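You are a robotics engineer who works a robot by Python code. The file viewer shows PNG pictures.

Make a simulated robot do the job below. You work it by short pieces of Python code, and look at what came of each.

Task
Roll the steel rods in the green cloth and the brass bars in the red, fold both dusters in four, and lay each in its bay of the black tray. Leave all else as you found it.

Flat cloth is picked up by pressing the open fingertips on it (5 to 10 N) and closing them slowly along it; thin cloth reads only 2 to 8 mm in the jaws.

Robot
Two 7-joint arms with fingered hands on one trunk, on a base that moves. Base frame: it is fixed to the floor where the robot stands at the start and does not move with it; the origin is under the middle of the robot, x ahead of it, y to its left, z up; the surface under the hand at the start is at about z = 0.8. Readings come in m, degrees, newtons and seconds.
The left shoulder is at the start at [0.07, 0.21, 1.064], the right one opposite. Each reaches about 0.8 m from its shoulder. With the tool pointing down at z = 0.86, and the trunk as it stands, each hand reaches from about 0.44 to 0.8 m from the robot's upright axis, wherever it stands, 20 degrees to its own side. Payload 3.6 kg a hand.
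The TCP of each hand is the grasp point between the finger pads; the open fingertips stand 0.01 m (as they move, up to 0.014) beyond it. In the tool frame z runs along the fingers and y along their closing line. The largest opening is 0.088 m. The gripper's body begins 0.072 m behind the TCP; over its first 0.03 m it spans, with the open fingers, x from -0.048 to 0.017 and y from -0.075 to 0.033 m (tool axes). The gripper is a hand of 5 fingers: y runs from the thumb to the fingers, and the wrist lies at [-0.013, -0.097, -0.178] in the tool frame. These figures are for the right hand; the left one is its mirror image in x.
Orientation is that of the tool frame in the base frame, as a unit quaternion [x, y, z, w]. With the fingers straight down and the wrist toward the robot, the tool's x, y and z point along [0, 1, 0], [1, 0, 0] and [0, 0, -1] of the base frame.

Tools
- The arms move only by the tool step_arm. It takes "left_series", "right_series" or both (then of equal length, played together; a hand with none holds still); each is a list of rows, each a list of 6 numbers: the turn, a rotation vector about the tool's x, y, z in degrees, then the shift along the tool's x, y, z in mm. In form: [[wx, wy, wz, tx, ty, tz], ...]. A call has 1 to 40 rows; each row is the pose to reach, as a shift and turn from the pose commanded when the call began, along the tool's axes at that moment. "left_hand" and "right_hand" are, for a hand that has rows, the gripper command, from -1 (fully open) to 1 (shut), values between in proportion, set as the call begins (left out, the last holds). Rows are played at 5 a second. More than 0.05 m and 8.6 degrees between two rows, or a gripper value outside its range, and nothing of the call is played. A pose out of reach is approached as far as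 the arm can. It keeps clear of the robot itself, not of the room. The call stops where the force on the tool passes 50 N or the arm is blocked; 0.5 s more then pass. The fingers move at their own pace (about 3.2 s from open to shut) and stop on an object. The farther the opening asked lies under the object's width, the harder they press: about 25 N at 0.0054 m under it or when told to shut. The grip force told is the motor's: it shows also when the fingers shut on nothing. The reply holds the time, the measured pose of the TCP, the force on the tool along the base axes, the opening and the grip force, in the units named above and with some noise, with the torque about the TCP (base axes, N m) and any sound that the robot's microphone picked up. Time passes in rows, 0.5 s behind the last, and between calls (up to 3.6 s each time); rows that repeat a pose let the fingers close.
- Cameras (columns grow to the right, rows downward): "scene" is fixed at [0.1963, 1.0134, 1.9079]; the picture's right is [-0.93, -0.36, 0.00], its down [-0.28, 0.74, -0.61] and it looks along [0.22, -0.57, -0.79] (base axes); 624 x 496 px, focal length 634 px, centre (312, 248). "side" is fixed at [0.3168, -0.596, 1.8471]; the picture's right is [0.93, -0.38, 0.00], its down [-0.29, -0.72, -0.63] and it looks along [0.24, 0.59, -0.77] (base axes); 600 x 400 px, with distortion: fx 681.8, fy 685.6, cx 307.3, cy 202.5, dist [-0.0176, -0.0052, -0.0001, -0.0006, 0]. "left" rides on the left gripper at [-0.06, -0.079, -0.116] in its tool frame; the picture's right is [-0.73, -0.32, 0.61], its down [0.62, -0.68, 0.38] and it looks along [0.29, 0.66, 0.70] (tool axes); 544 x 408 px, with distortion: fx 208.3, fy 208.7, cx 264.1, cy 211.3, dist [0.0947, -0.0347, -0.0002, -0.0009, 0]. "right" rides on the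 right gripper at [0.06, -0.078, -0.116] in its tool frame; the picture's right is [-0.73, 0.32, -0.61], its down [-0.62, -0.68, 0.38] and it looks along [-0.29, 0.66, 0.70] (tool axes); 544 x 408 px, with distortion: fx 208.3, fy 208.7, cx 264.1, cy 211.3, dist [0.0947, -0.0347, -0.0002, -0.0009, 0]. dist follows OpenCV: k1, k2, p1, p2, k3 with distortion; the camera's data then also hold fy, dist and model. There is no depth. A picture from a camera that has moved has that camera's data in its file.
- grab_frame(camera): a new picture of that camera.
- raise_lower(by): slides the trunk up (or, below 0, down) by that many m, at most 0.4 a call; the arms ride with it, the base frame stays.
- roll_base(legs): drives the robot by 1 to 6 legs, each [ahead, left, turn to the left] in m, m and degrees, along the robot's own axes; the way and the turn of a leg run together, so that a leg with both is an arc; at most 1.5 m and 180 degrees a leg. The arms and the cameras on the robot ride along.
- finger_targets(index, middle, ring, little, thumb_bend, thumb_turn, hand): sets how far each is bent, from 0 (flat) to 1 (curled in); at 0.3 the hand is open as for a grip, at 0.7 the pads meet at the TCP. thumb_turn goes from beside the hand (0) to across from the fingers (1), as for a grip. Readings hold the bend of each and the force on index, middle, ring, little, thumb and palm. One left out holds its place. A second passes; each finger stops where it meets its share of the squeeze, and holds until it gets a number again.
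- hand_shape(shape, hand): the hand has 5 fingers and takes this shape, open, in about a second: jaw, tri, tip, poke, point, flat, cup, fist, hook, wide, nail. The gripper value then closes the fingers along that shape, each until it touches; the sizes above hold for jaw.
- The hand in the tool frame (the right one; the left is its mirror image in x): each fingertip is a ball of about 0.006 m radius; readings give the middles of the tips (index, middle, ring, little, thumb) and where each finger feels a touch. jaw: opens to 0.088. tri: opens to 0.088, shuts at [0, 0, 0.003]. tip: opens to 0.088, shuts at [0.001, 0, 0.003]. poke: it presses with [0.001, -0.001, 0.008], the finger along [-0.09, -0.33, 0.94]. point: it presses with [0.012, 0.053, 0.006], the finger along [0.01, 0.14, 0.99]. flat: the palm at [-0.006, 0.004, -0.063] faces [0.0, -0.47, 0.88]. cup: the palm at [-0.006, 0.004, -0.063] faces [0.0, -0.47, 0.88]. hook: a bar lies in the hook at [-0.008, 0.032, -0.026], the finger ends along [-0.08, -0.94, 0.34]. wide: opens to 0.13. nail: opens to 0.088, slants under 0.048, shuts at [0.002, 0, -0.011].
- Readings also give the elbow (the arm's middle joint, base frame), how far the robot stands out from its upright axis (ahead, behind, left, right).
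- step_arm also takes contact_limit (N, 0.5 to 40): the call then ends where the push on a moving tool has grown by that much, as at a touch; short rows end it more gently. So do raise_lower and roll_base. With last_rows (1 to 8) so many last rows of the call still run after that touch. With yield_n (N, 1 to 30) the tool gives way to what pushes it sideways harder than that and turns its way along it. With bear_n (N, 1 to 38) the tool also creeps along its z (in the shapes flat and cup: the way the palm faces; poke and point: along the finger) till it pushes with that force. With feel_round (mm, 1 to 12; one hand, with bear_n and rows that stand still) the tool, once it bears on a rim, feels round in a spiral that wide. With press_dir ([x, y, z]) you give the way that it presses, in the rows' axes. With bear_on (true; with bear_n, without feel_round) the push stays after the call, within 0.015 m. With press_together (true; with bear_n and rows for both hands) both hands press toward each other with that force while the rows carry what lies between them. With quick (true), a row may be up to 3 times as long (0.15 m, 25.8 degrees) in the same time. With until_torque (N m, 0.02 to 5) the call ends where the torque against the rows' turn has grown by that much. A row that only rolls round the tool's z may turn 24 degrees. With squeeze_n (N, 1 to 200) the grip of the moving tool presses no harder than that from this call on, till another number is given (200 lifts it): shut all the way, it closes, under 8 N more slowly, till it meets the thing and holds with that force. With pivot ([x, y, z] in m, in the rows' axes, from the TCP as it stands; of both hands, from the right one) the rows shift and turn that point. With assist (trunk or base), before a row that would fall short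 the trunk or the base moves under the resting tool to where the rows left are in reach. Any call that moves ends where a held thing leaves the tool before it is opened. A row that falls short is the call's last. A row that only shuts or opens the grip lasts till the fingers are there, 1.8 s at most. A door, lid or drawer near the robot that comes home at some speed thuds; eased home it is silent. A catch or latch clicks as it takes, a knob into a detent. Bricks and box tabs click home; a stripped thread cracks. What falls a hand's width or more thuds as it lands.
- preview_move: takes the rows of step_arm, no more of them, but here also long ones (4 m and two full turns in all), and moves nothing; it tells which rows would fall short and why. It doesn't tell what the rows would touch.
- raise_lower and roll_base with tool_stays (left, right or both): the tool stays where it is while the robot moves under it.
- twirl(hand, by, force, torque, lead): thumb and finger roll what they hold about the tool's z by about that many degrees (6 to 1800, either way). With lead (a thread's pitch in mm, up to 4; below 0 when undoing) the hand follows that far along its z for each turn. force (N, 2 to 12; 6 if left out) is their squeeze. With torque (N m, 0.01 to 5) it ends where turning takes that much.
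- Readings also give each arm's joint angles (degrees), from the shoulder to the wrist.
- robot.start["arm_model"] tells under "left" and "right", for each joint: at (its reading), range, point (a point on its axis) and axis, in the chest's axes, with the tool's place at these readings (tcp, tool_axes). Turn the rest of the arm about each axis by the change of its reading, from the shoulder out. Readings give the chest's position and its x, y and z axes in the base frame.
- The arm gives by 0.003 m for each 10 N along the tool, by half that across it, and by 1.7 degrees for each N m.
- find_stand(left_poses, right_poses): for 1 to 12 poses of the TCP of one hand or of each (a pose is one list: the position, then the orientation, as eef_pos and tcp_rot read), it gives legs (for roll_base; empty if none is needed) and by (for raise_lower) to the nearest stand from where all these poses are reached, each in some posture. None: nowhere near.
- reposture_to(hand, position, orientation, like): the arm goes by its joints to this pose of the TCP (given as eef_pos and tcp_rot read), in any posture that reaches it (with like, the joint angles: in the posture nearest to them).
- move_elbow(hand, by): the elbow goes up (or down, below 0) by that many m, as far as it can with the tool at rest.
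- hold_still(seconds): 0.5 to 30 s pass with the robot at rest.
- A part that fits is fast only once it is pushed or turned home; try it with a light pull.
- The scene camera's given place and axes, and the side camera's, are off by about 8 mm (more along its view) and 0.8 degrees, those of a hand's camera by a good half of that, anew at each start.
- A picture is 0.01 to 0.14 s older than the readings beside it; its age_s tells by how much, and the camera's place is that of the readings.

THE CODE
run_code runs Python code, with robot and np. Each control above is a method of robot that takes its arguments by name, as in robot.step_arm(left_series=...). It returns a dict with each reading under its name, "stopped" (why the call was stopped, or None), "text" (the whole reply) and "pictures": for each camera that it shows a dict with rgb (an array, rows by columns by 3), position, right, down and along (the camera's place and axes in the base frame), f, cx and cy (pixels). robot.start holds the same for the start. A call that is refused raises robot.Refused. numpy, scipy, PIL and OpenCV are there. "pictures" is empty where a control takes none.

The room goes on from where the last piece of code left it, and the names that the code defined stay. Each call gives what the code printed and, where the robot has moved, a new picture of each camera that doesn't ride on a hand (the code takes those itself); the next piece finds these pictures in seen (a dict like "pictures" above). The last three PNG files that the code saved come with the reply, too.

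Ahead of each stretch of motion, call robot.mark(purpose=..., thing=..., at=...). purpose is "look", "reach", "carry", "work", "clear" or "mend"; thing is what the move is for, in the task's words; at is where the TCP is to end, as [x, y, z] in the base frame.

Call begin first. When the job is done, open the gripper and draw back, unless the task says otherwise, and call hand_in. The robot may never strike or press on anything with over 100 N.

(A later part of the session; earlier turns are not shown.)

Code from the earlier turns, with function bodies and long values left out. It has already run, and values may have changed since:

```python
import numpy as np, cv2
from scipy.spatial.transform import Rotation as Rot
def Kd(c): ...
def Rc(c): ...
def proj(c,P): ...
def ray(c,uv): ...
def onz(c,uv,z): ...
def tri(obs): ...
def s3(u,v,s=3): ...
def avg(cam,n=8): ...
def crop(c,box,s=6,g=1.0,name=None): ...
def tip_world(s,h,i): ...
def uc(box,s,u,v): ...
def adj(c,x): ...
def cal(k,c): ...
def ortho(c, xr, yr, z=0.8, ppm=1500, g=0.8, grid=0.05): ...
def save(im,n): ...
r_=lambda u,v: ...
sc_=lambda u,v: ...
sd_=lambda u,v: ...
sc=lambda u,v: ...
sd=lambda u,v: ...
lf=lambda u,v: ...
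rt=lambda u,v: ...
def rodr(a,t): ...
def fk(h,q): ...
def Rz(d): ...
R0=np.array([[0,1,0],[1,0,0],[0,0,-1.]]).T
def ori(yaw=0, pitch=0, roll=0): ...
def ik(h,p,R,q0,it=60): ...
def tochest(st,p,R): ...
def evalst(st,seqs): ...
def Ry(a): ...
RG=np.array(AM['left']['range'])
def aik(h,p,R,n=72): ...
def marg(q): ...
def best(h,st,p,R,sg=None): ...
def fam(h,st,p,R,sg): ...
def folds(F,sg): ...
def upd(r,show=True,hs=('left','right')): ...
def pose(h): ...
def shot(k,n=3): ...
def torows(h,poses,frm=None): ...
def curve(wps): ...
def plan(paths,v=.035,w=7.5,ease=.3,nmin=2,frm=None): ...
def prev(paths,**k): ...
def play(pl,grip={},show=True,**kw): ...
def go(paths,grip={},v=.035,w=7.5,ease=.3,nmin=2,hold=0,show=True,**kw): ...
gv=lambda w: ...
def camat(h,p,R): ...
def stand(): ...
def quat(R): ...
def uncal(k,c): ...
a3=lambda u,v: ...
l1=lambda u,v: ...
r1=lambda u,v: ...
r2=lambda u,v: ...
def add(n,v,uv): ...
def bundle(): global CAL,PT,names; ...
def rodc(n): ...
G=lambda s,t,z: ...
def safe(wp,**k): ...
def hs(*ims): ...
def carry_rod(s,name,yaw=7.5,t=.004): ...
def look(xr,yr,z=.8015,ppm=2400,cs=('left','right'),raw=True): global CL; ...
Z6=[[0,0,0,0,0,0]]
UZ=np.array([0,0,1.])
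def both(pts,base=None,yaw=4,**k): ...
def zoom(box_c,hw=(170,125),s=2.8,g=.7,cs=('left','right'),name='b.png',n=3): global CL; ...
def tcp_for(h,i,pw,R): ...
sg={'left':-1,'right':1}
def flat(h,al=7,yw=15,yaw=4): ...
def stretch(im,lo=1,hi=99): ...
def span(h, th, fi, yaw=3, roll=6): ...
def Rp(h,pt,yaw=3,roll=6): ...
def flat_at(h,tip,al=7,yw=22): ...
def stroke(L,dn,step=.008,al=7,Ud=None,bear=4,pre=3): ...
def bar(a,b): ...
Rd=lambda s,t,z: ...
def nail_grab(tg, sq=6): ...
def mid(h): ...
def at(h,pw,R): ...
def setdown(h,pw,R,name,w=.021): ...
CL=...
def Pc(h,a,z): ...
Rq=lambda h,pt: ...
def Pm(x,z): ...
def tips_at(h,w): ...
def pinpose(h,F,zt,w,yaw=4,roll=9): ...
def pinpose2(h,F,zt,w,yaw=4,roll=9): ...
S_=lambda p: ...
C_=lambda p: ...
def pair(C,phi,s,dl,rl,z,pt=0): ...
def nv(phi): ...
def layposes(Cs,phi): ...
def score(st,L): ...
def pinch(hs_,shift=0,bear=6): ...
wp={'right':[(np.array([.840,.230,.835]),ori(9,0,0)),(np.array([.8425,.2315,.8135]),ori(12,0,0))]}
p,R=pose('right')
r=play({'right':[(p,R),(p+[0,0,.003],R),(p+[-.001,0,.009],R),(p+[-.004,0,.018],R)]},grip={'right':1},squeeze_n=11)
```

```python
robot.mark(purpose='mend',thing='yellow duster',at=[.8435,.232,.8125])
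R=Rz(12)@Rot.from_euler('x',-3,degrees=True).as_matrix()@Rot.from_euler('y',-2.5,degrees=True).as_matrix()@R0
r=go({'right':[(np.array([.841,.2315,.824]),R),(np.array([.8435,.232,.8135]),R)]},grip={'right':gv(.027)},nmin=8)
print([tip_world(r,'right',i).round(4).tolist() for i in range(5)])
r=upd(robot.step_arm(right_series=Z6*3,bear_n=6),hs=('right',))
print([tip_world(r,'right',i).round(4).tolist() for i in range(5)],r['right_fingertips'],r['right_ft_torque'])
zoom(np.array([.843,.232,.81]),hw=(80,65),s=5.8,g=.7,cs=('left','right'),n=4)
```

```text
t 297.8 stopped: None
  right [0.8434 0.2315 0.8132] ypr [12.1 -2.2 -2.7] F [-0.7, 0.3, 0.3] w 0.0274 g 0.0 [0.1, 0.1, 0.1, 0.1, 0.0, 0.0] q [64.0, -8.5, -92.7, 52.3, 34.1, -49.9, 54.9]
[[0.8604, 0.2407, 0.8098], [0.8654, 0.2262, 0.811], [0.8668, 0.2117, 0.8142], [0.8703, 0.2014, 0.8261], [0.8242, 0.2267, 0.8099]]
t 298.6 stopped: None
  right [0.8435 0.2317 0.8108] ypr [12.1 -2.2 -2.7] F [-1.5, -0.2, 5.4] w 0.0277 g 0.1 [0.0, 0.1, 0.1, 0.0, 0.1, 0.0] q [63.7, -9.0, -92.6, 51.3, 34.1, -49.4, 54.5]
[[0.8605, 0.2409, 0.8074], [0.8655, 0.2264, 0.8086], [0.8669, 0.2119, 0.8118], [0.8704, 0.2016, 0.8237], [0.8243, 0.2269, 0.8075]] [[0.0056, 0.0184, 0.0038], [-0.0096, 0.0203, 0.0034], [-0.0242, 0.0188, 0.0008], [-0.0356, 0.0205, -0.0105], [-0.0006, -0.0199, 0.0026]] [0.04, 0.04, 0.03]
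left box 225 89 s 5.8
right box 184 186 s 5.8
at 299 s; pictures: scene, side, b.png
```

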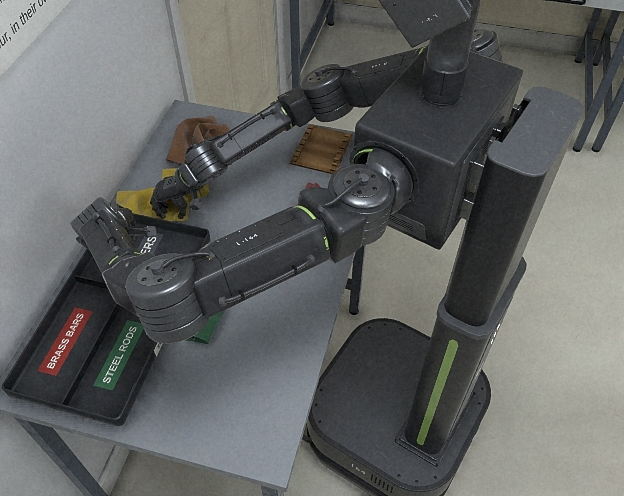

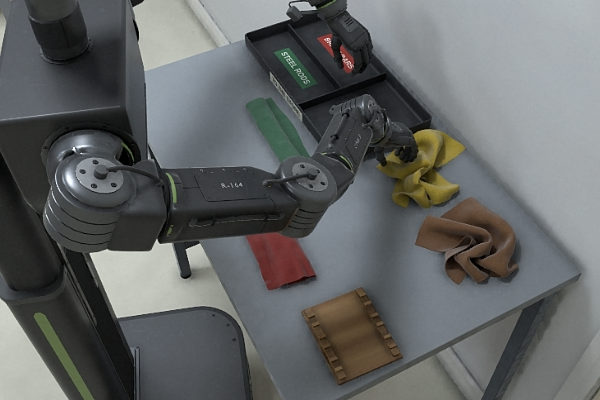

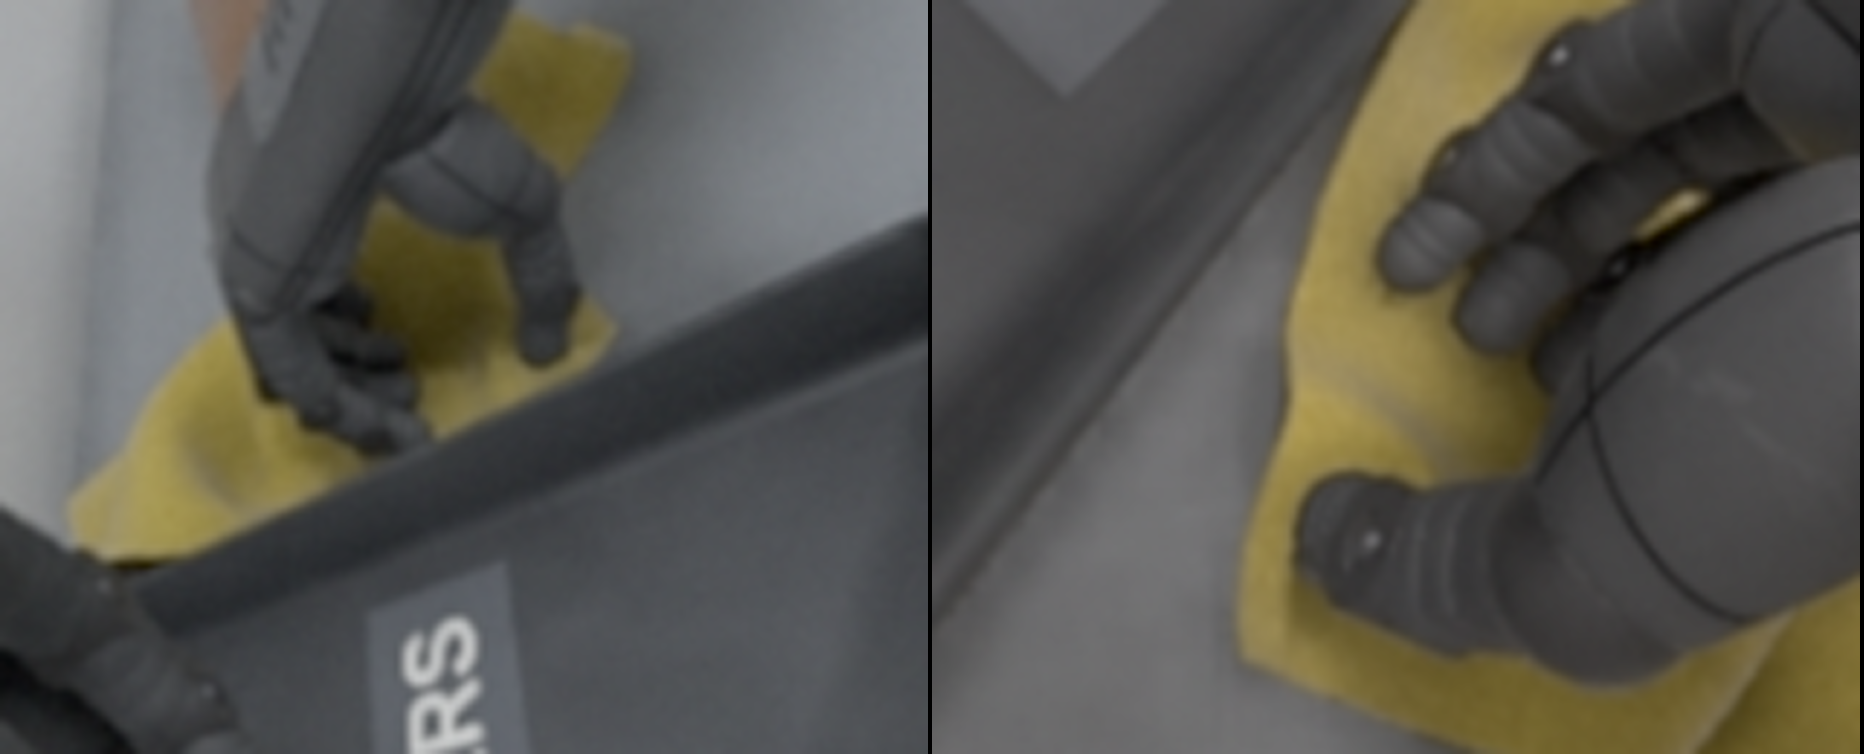

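```python
r=upd(robot.step_arm(right_series=Z6*10,right_hand=1,bear_n=6,squeeze_n=7),hs=('right',))
print([tip_world(r,'right',i).round(4).tolist() for i in range(5)],r['right_fingertips'],r['right_ft_torque'])
zoom(np.array([.843,.232,.81]),hw=(80,65),s=5.8,g=.7,cs=('left','right'),n=4)
```

```text
t 302.4 stopped: None
  right [0.8435 0.2316 0.8113] ypr [12.1 -2.3 -2.7] F [-0.8, -0.2, 6.6] w 0.0 g 7.0 [0.0, 0.1, 0.0, 0.1, 0.0, 0.0] q [63.7, -8.8, -92.5, 51.5, 33.9, -49.5, 54.5]
[[0.8465, 0.2375, 0.8069], [0.848, 0.223, 0.8077], [0.846, 0.2082, 0.8123], [0.8498, 0.1986, 0.8237], [0.8373, 0.2291, 0.8081]] [[0.0053, 0.004, 0.0043], [-0.0092, 0.0024, 0.0041], [-0.0234, -0.0024, 0.0], [-0.0341, -0.0002, -0.0108], [-0.001, -0.0067, 0.003]] [0.03, -0.02, 0.03]
left box 225 89 s 5.8
right box 184 186 s 5.8
at 302 s; pictures: scene, side, b.png
```

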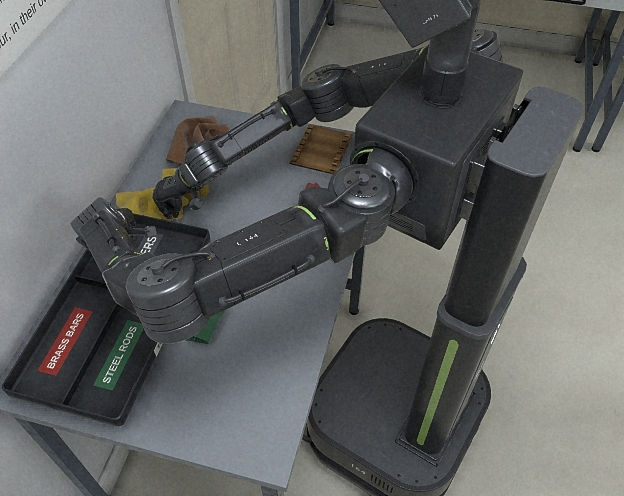

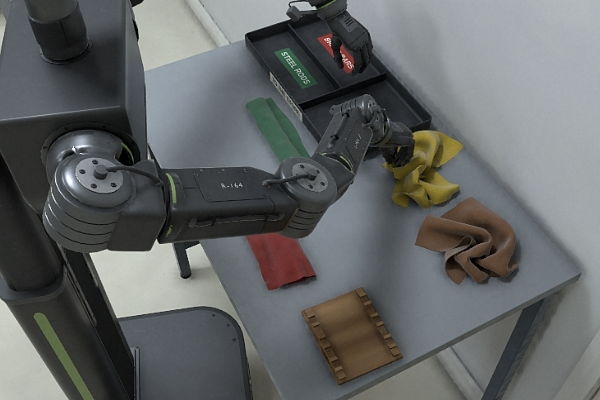

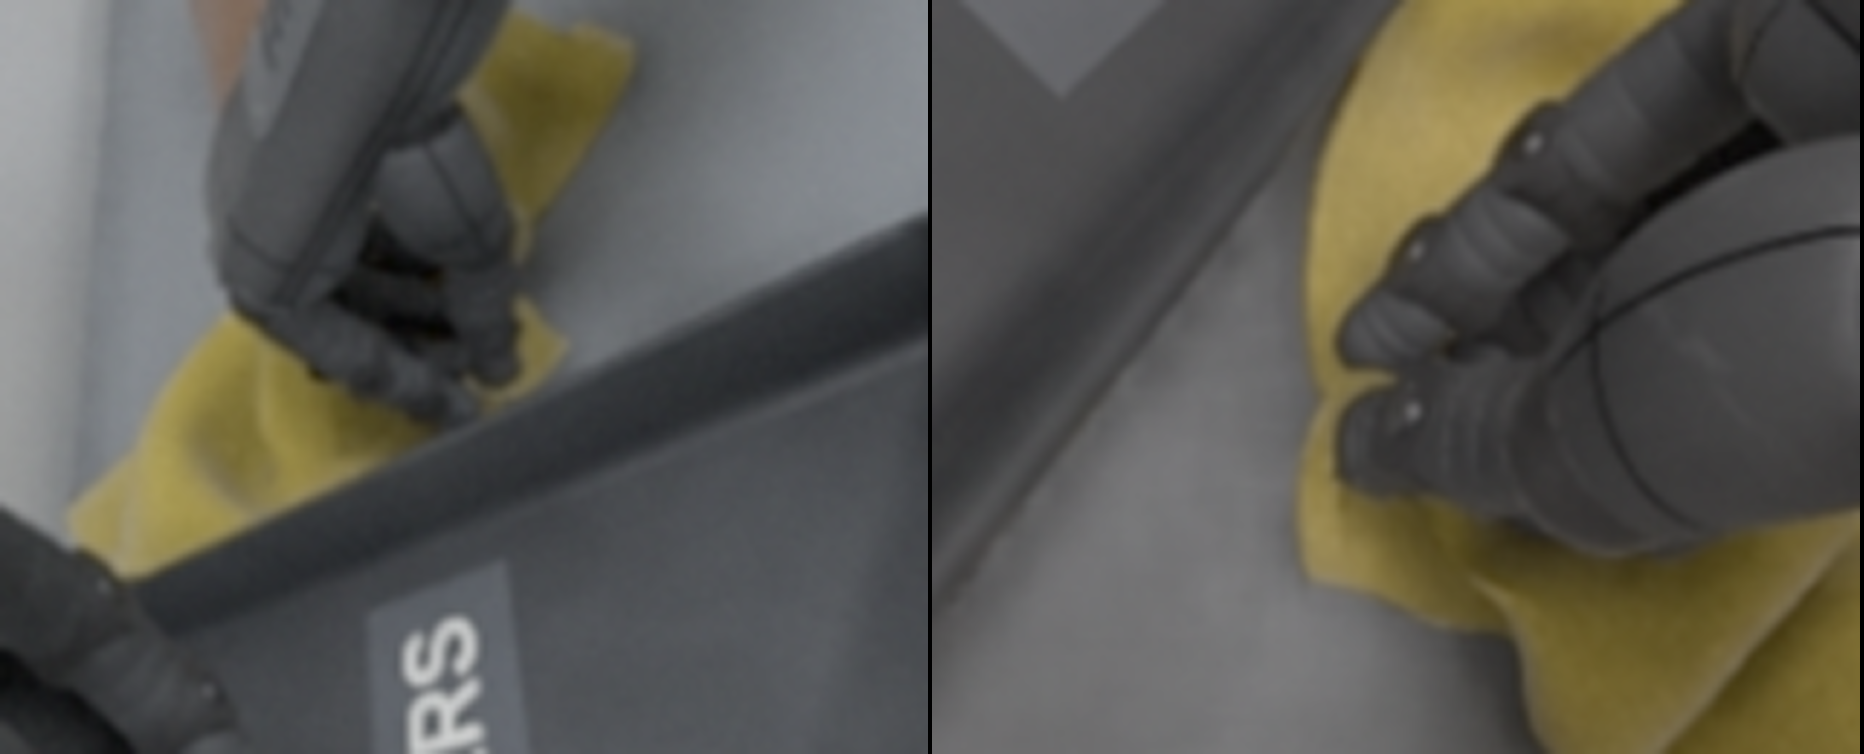

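```python
p,R=pose('right')
wp={'right':[(p+[-.004,0,.012],R),(np.array([.78,.215,.842]),ori(10,0,0)),(np.array([.655,.175,.848]),ori(8,5,0))],
    'left':[(np.array([.825,.405,.92]),ori(-61,0,0)),(np.array([.84,.37,.915]),ori(-65,0,0)),(np.array([.86,.28,.90]),ori(-72,0,0))]}
if safe(wp,v=.025):
    robot.mark(purpose='work',thing='spread the yellow duster',at=[.655,.175,.848])
    r=go(wp,grip={'right':1,'left':gv(.027)},v=.025,squeeze_n=11)
    look((.62,.98),(-.02,.30),z=.803,ppm=2000,cs=('left','right','side'),raw=True)
```

```text
t 305.3 stopped: None
  right [0.6553 0.1744 0.8461] ypr [ 8.1  5.1 -0.5] F [0.5, 0.5, 0.3] w 0.0 g 11.1 [0.1, 0.0, 0.0, 0.0, 0.1, 0.1] q [72.8, 16.0, -105.7, 111.1, 33.8, -74.1, 87.1]
  left [0.8608 0.2803 0.8989] ypr [-71.6   0.3  -0.2] F [-0.6, 0.1, 0.4] w 0.0258 g 0.1 [0.0, 0.0, 0.0, 0.0, 0.0, 0.0] q [88.4, 46.6, -110.9, 79.8, 118.7, -37.1, -42.3]
at 305 s; pictures: scene, side, a.png, b.png
```

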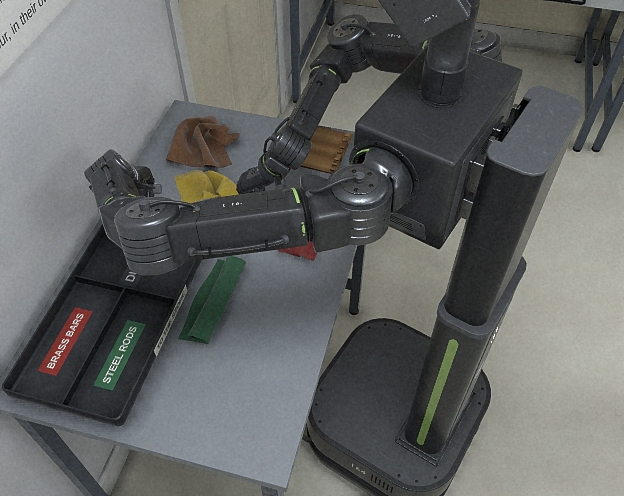

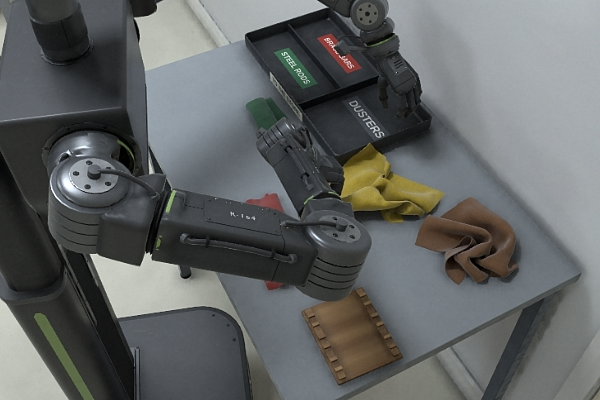

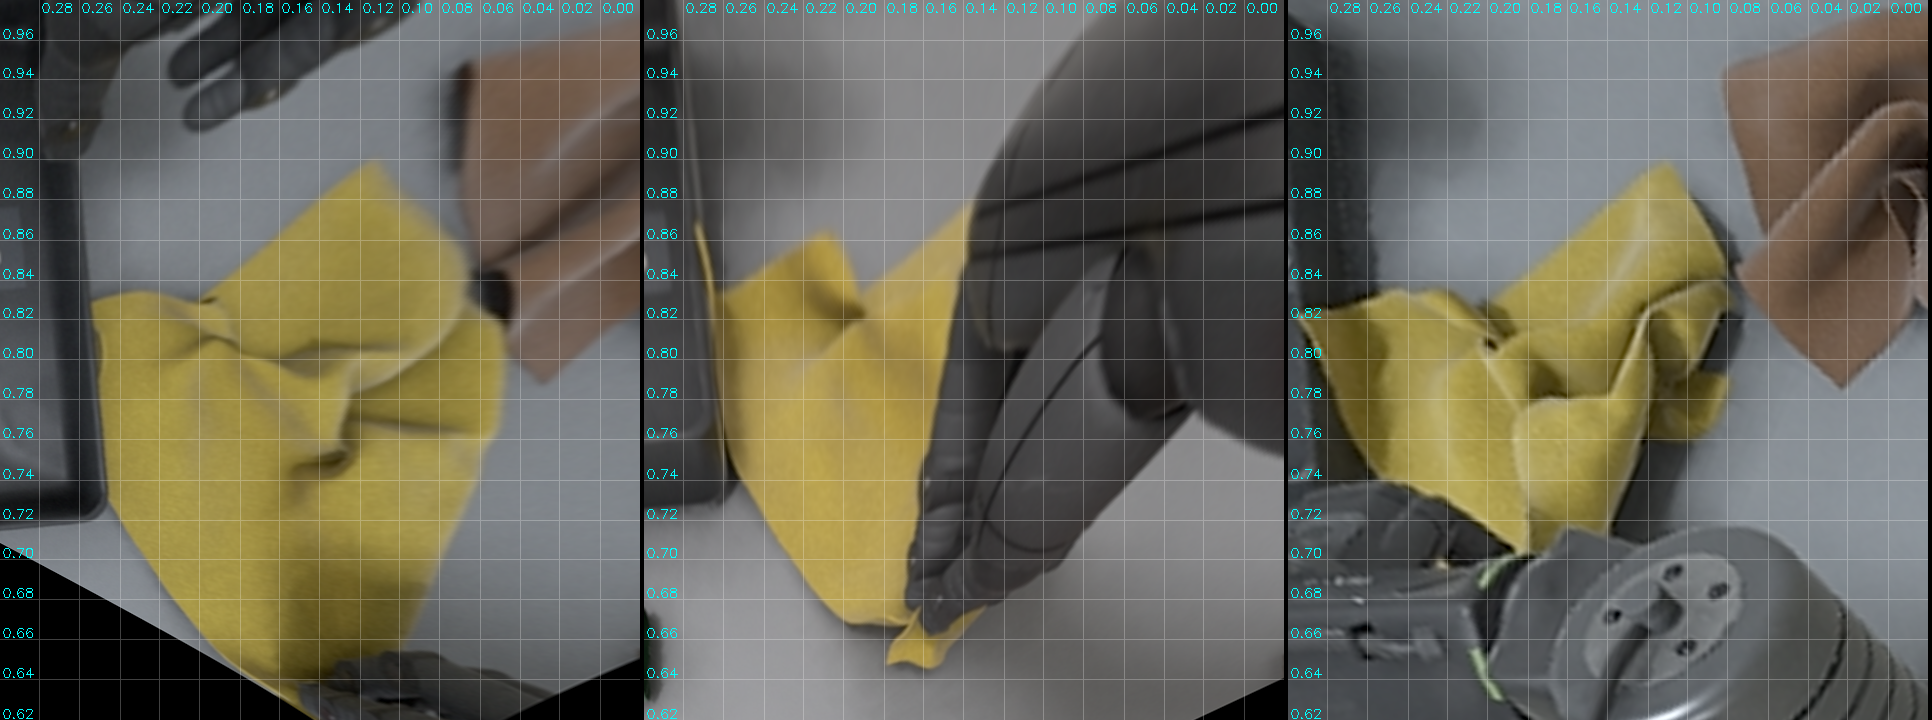

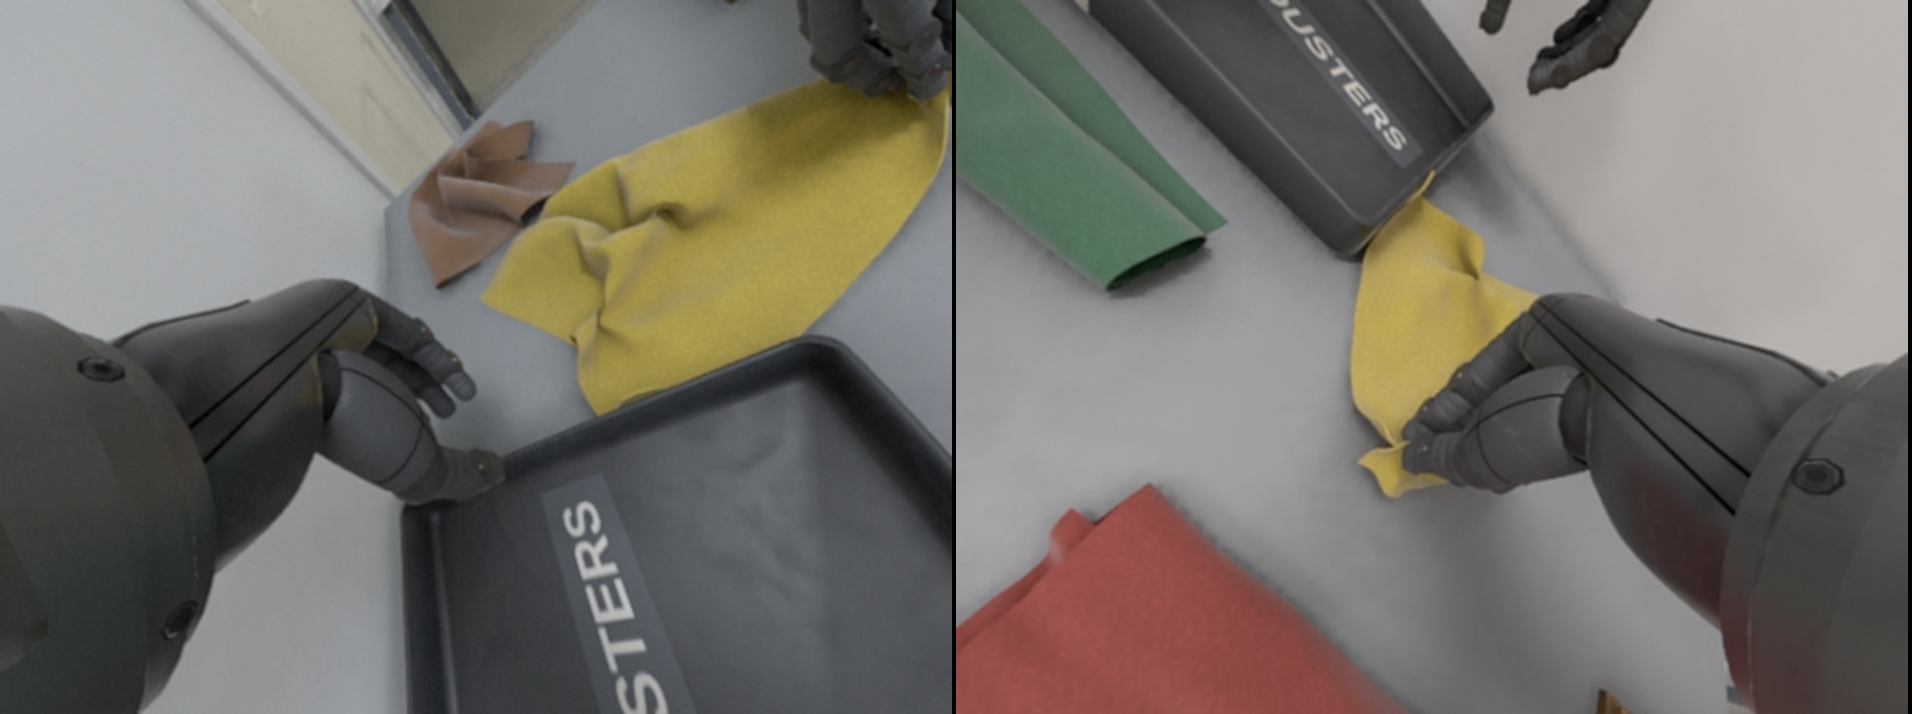

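```python
wp={'right':[(np.array([.640,.080,.846]),ori(22,12,0))],
    'left':[(np.array([.815,.235,.875]),ori(-62,0,0))]}
if safe(wp,v=.025):
    robot.mark(purpose='work',thing='spread the yellow duster',at=[.64,.08,.846])
    r=go(wp,v=.025)
    look((.62,.94),(-.0,.30),z=.803,ppm=2100,cs=('left','right','side'),raw=True)
```

```text
t 307.8 stopped: None
  right [0.6395 0.0796 0.8458] ypr [22.  11.9  0.4] F [-0.2, 1.5, 0.1] w 0.0 g 10.7 [0.1, 0.0, 0.1, 0.0, 0.0, 0.0] q [79.4, 33.5, -110.3, 116.3, 46.0, -57.5, 63.6]
  left [0.8149 0.2354 0.8754] ypr [-62.3  -0.5   0. ] F [-0.4, -0.1, 0.5] w 0.0258 g 0.1 [0.0, 0.0, 0.1, 0.0, 0.0, 0.1] q [94.9, 43.1, -125.3, 94.2, 91.1, -20.4, 0.4]
at 308 s; pictures: scene, side, a.png, b.png
```

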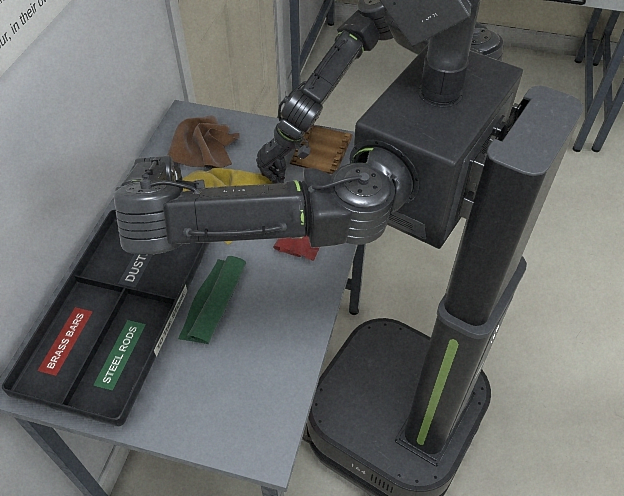

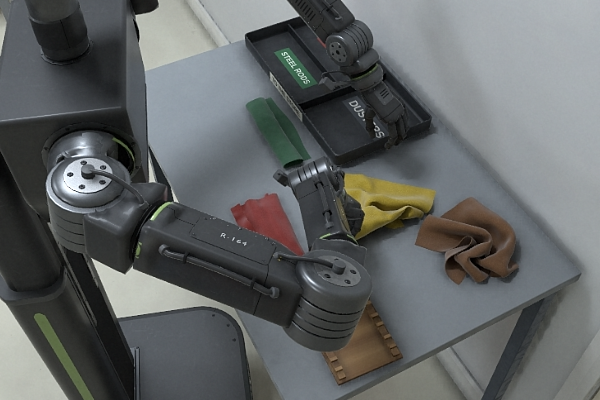

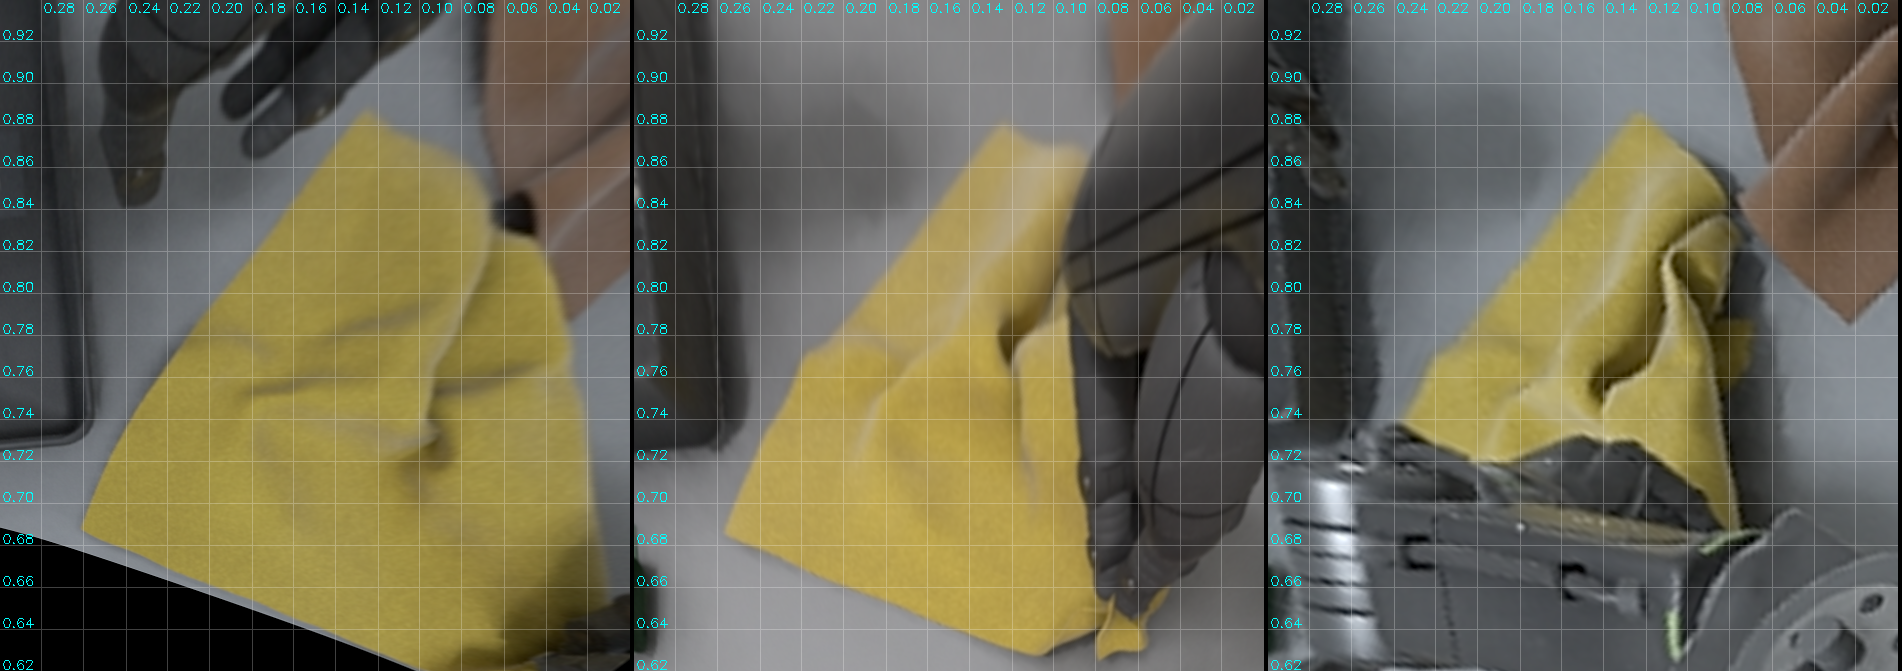

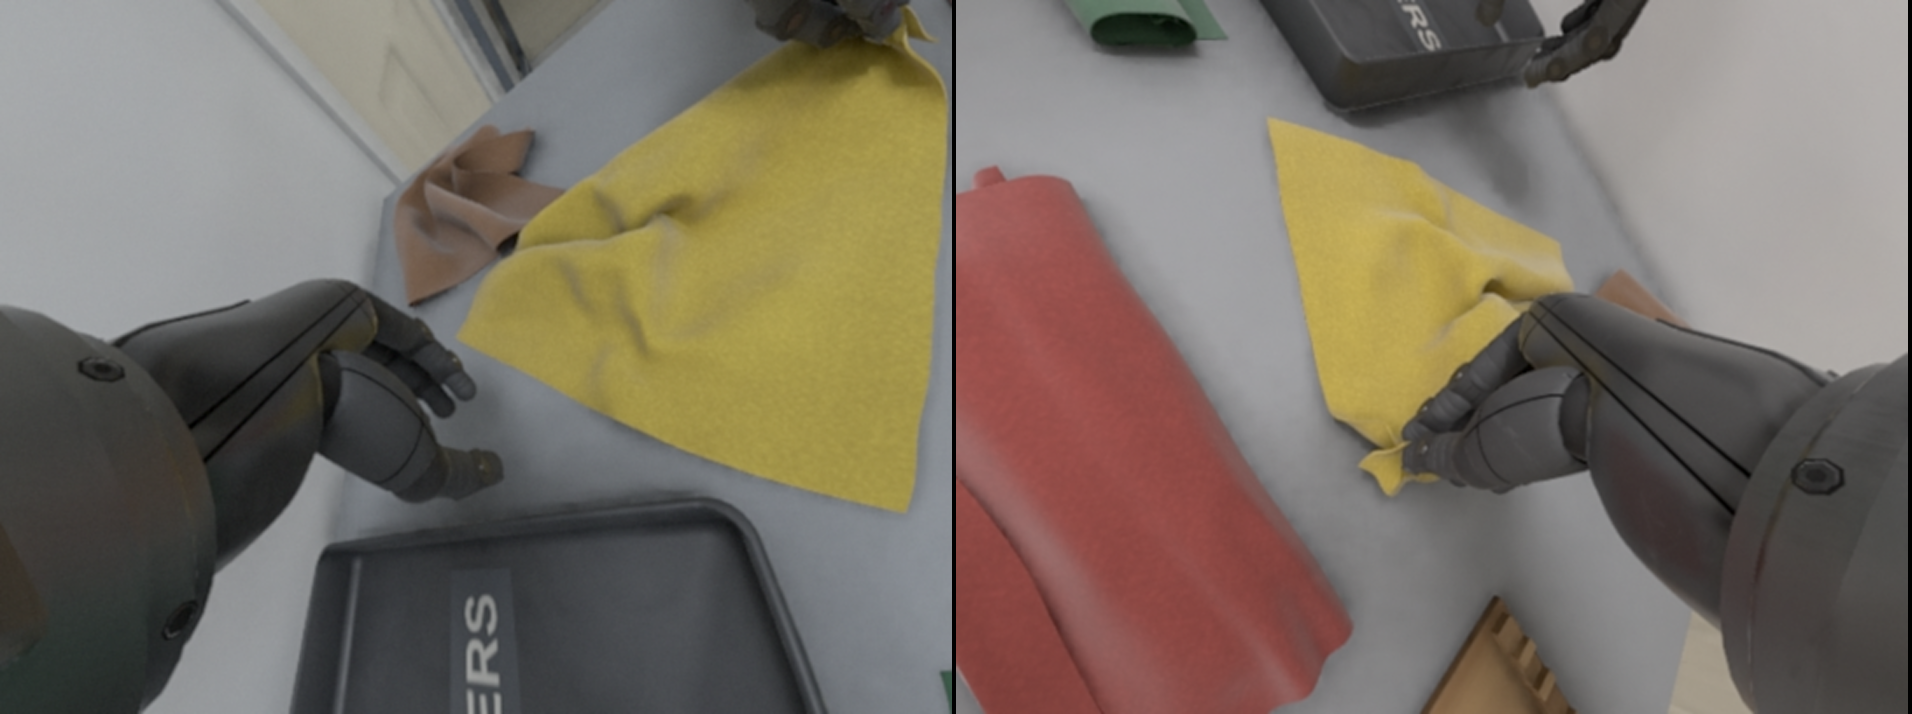

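```python
def oh(h,yaw,pt=0,out=0): return Rz(yaw)@Rot.from_euler('x',sg[h]*out,degrees=True).as_matrix()@Rot.from_euler('y',pt,degrees=True).as_matrix()@R0
R=oh('left',-95,-1.5,-1.5)
wp={'left':[(np.array([.715,.232,.862]),oh('left',-88)),(np.array([.692,.230,.832]),R),(np.array([.691,.230,.8135]),R)]}
if safe(wp,v=.03):
    robot.mark(purpose='reach',thing='corner of the yellow duster',at=[.691,.230,.812])
    r=go(wp,v=.03)
    r=upd(robot.step_arm(left_series=Z6*3,bear_n=6),hs=('left',))
    print([tip_world(r,'left',i).round(4).tolist() for i in range(5)],r['left_ft_torque'])
    zoom(np.array([.69,.235,.81]),hw=(80,65),s=5.8,g=.7,cs=('left','right'),n=3)
```

```text
t 309.7 stopped: None
  left [0.6908 0.2302 0.8139] ypr [-95.1  -1.3   1.5] F [0.2, 0.5, 0.6] w 0.0258 g 0.1 [0.0, 0.0, 0.1, 0.1, 0.1, 0.1] q [82.4, 47.6, -120.9, 104.8, 101.7, -21.8, -42.2]
t 310.9 stopped: None
  left [0.6909 0.2301 0.8108] ypr [-95.1  -1.2   1.7] F [0.2, 0.5, 6.0] w 0.0263 g 0.1 [0.0, 0.0, 0.1, 0.0, 0.0, 0.1] q [82.0, 47.3, -120.8, 104.3, 101.5, -21.6, -42.3]
[[0.6837, 0.2118, 0.8084], [0.6981, 0.2103, 0.8087], [0.7124, 0.2085, 0.8118], [0.725, 0.2057, 0.8214], [0.6926, 0.2502, 0.8079]] [0.15, 0.0, 0.0]
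left box 190 183 s 5.8
right box 116 17 s 5.8
at 311 s; pictures: scene, side, b.png
```

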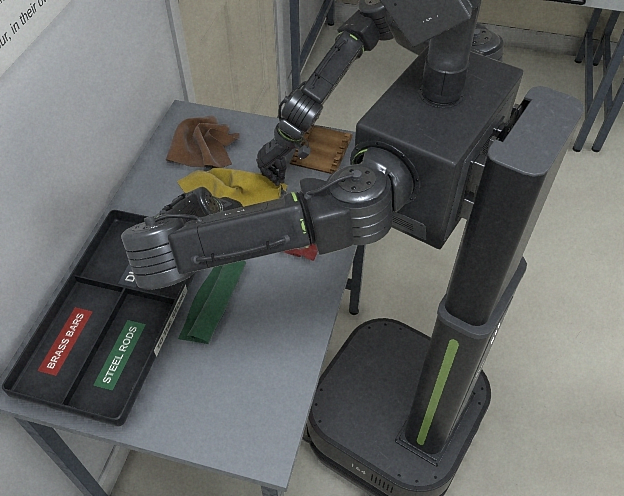

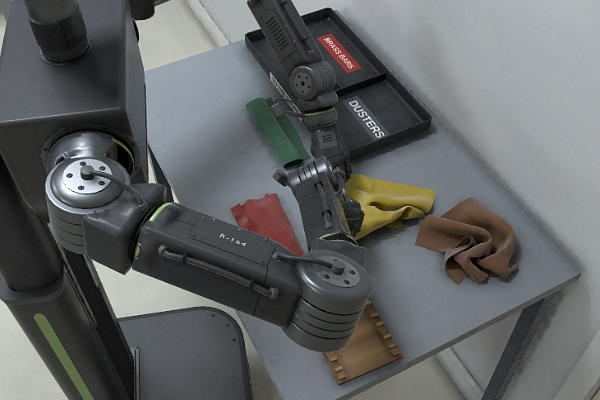

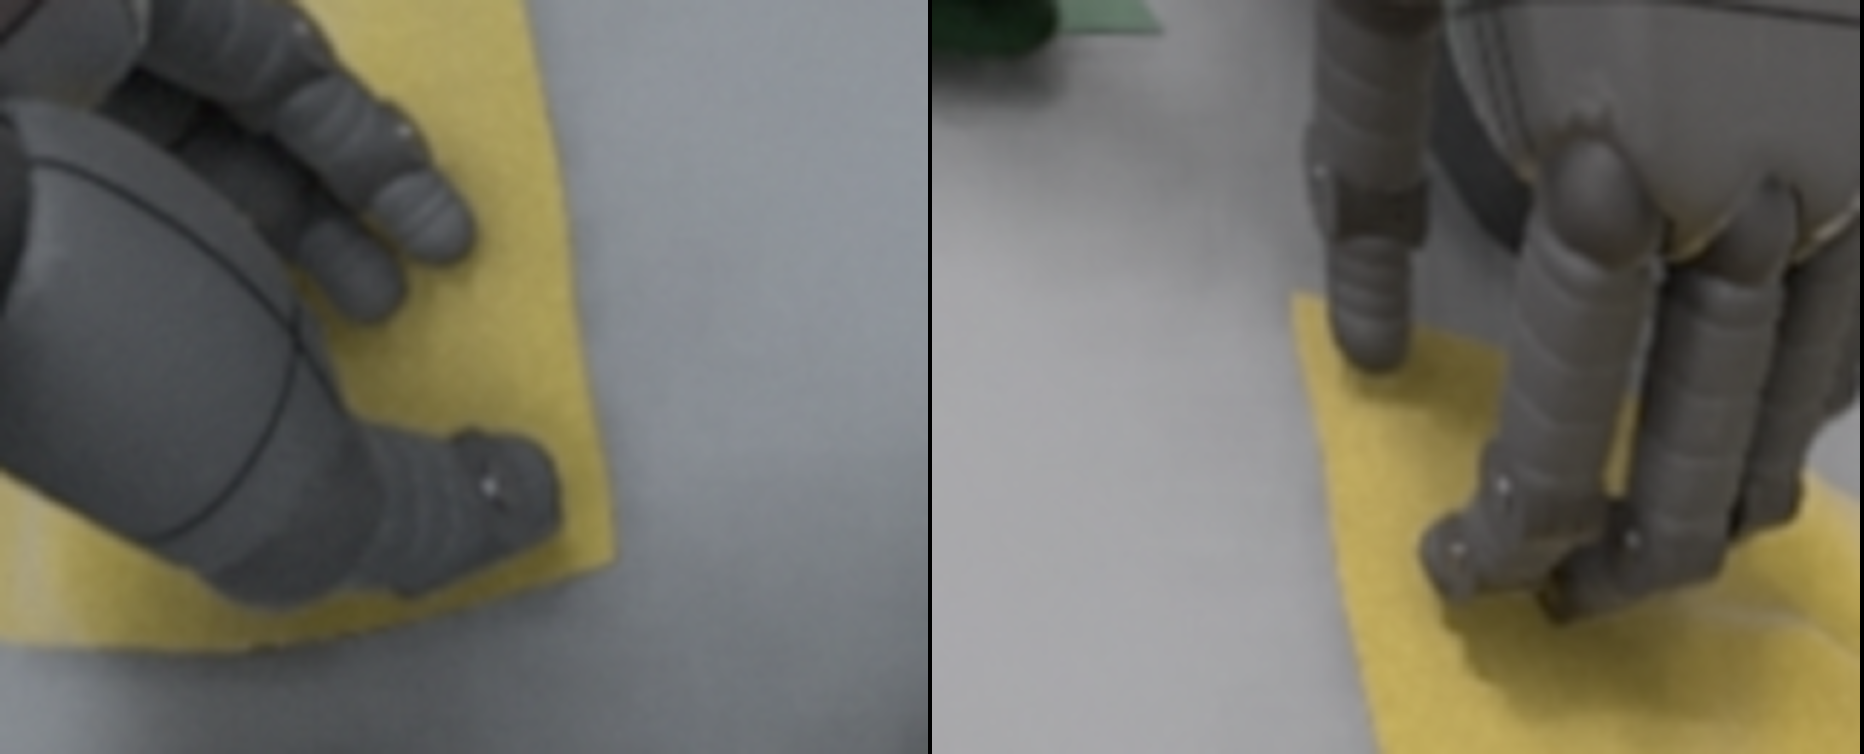

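```python
r=upd(robot.step_arm(left_series=[[1.2,0,0,0,0,0]]*10,left_hand=1,bear_n=6.5,squeeze_n=7),hs=('left',))
print([tip_world(r,'left',i).round(4).tolist() for i in range(5)],r['left_ft_torque'])
zoom(np.array([.69,.23,.81]),hw=(80,65),s=5.8,g=.7,cs=('left','right'),n=3)
```

```text
t 313.1 stopped: None
  left [0.6913 0.23   0.8111] ypr [-95.2  -0.    1.6] F [0.8, 0.7, 6.7] w 0.0 g 7.0 [0.0, 0.1, 0.0, 0.0, 0.0, 0.0] q [83.1, 46.5, -121.9, 104.4, 99.6, -22.0, -39.5]
[[0.6855, 0.2246, 0.8074], [0.701, 0.2301, 0.8081], [0.7138, 0.2283, 0.8109], [0.7273, 0.2269, 0.8223], [0.6934, 0.2352, 0.807]] [0.02, 0.0, 0.01]
left box 188 178 s 5.8
right box 119 23 s 5.8
at 313 s; pictures: scene, side, b.png
```

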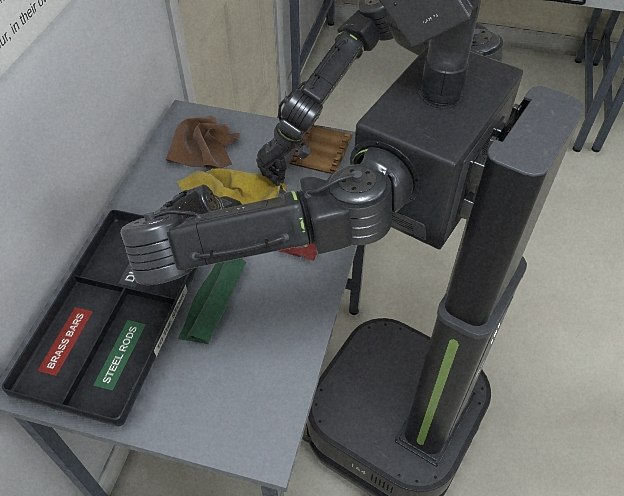

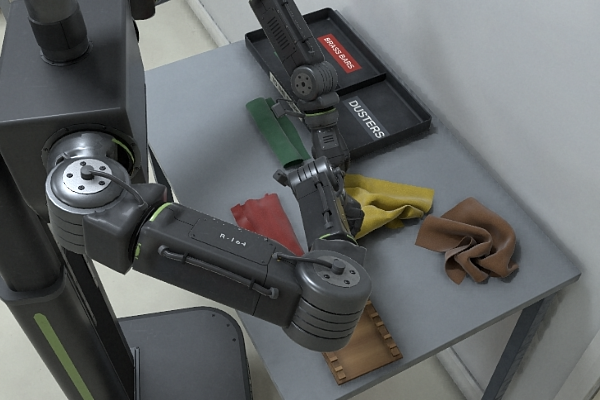

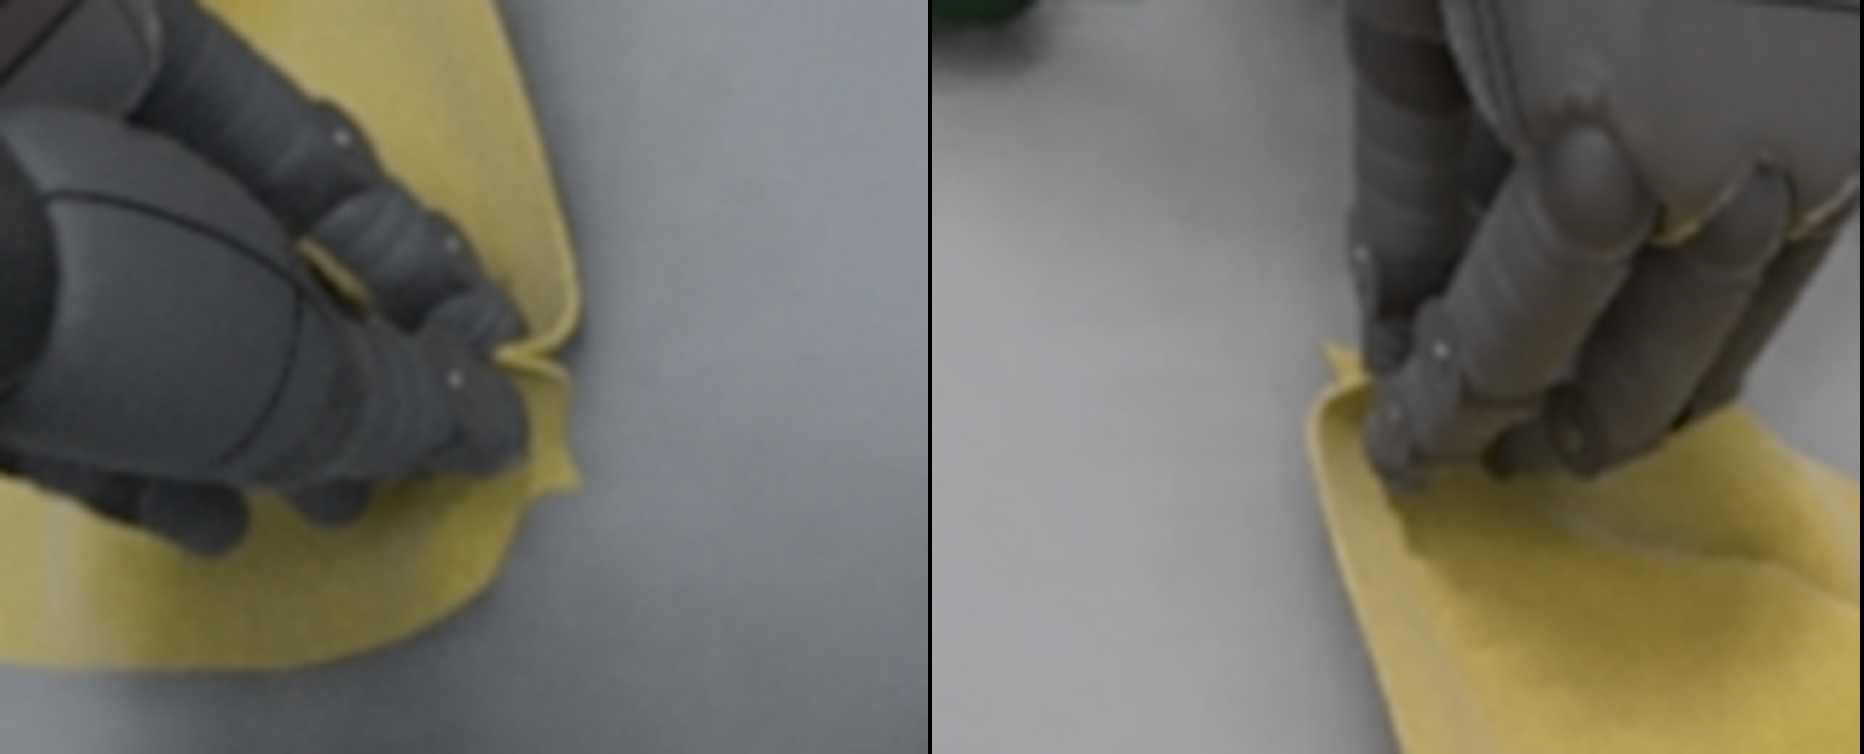

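```python
st=stand();PHI=-60;n_,v_=nv(PHI);Cs=np.array([.76,.116,0]);SP=.166
def hp(b,z,sp=None): sp=sp or SP;return {h:Cs+n_*b-sg[h]*v_*sp/2+UZ*z for h in('left','right')}
for b,z in((-.08,1.075),(.06,.93),(-.05,.815)):
    P=hp(b,z);print(b,z,P)
    for h,yws in(('left',(-120,-105,-90,-75)),('right',(0,15,30))):
        for yw in yws:
            print('  ',h,yw,[(pt,o,fam(h,st,P[h],oh(h,yw,pt,o),-1)[0]) for pt,o in((0,0),(0,15),(15,0),(-20,0),(-20,15),(-40,0),(-40,15))])
print(RG)
```

```text
-0.08 1.075 {'left': array([0.7919, 0.2268, 1.075 ]), 'right': array([0.6481, 0.1438, 1.075 ])}
   left -120 [(0, 0, 8), (0, 15, -6), (15, 0, 13), (-20, 0, 2), (-20, 15, -8), (-40, 0, -4), (-40, 15, -10)]
   left -105 [(0, 0, 17), (0, 15, 4), (15, 0, 16), (-20, 0, 16), (-20, 15, 5), (-40, 0, 12), (-40, 15, 7)]
   left -90 [(0, 0, 27), (0, 15, 14), (15, 0, 21), (-20, 0, 29), (-20, 15, 20), (-40, 0, 27), (-40, 15, 23)]
   left -75 [(0, 0, 32), (0, 15, 25), (15, 0, 21), (-20, 0, 39), (-20, 15, 34), (-40, 0, 37), (-40, 15, 40)]
   right 0 [(0, 0, 18), (0, 15, 14), (15, 0, 26), (-20, 0, 6), (-20, 15, 3), (-40, 0, 1), (-40, 15, 0)]
   right 15 [(0, 0, 17), (0, 15, 17), (15, 0, 26), (-20, 0, 4), (-20, 15, 4), (-40, 0, -1), (-40, 15, -1)]
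   right 30 [(0, 0, 18), (0, 15, 21), (15, 0, 28), (-20, 0, 6), (-20, 15, 8), (-40, 0, 0), (-40, 15, 1)]
0.06 0.93 {'left': array([0.8619, 0.1055, 0.93  ]), 'right': array([0.7181, 0.0225, 0.93  ])}
   left -120 [(0, 0, -99), (0, 15, -99), (15, 0, -99), (-20, 0, -99), (-20, 15, -99), (-40, 0, -99), (-40, 15, -99)]
   left -105 [(0, 0, 15), (0, 15, -99), (15, 0, 13), (-20, 0, 10), (-20, 15, -99), (-40, 0, -99), (-40, 15, -99)]
   left -90 [(0, 0, 30), (0, 15, -99), (15, 0, 21), (-20, 0, 31), (-20, 15, 16), (-40, 0, 25), (-40, 15, 18)]
   left -75 [(0, 0, 38), (0, 15, 24), (15, 0, 27), (-20, 0, 48), (-20, 15, 37), (-40, 0, 44), (-40, 15, 39)]
   right 0 [(0, 0, 24), (0, 15, 30), (15, 0, 26), (-20, 0, 17), (-20, 15, 21), (-40, 0, 20), (-40, 15, 21)]
   right 15 [(0, 0, 30), (0, 15, 35), (15, 0, 26), (-20, 0, 22), (-20, 15, 26), (-40, 0, 22), (-40, 15, 24)]
   right 30 [(0, 0, 34), (0, 15, 42), (15, 0, 30), (-20, 0, 27), (-20, 15, 33), (-40, 0, 28), (-40, 15, 32)]
-0.05 0.815 {'left': array([0.8069, 0.2008, 0.815 ]), 'right': array([0.6631, 0.1178, 0.815 ])}
   left -120 [(0, 0, 20), (0, 15, -99), (15, 0, 26), (-20, 0, -99), (-20, 15, -99), (-40, 0, -99), (-40, 15, -99)]
   left -105 [(0, 0, 31), (0, 15, 9), (15, 0, 30), (-20, 0, 18), (-20, 15, -99), (-40, 0, -99), (-40, 15, -99)]
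   left -90 [(0, 0, 40), (0, 15, 24), (15, 0, 33), (-20, 0, 35), (-20, 15, 22), (-40, 0, 20), (-40, 15, 14)]
   left -75 [(0, 0, 47), (0, 15, 36), (15, 0, 35), (-20, 0, 52), (-20, 15, 36), (-40, 0, 38), (-40, 15, 32)]
   right 0 [(0, 0, 16), (0, 15, 28), (15, 0, 24), (-20, 0, 18), (-20, 15, 28), (-40, 0, 35), (-40, 15, 35)]
   right 15 [(0, 0, 25), (0, 15, 34), (15, 0, 26), (-20, 0, 28), (-20, 15, 30), (-40, 0, 33), (-40, 15, 35)]
   right 30 [(0, 0, 33), (0, 15, 39), (15, 0, 30), (-20, 0, 30), (-20, 15, 34), (-40, 0, 36), (-40, 15, 38)]
[[ -66.  170.]
 [ -23.  147.]
 [-147.  147.]
 [   2.  144.]
 [-164.  164.]
 [ -81.   81.]
 [-172.  172.]]
at 313 s; pictures: none, as the robot has not moved
```

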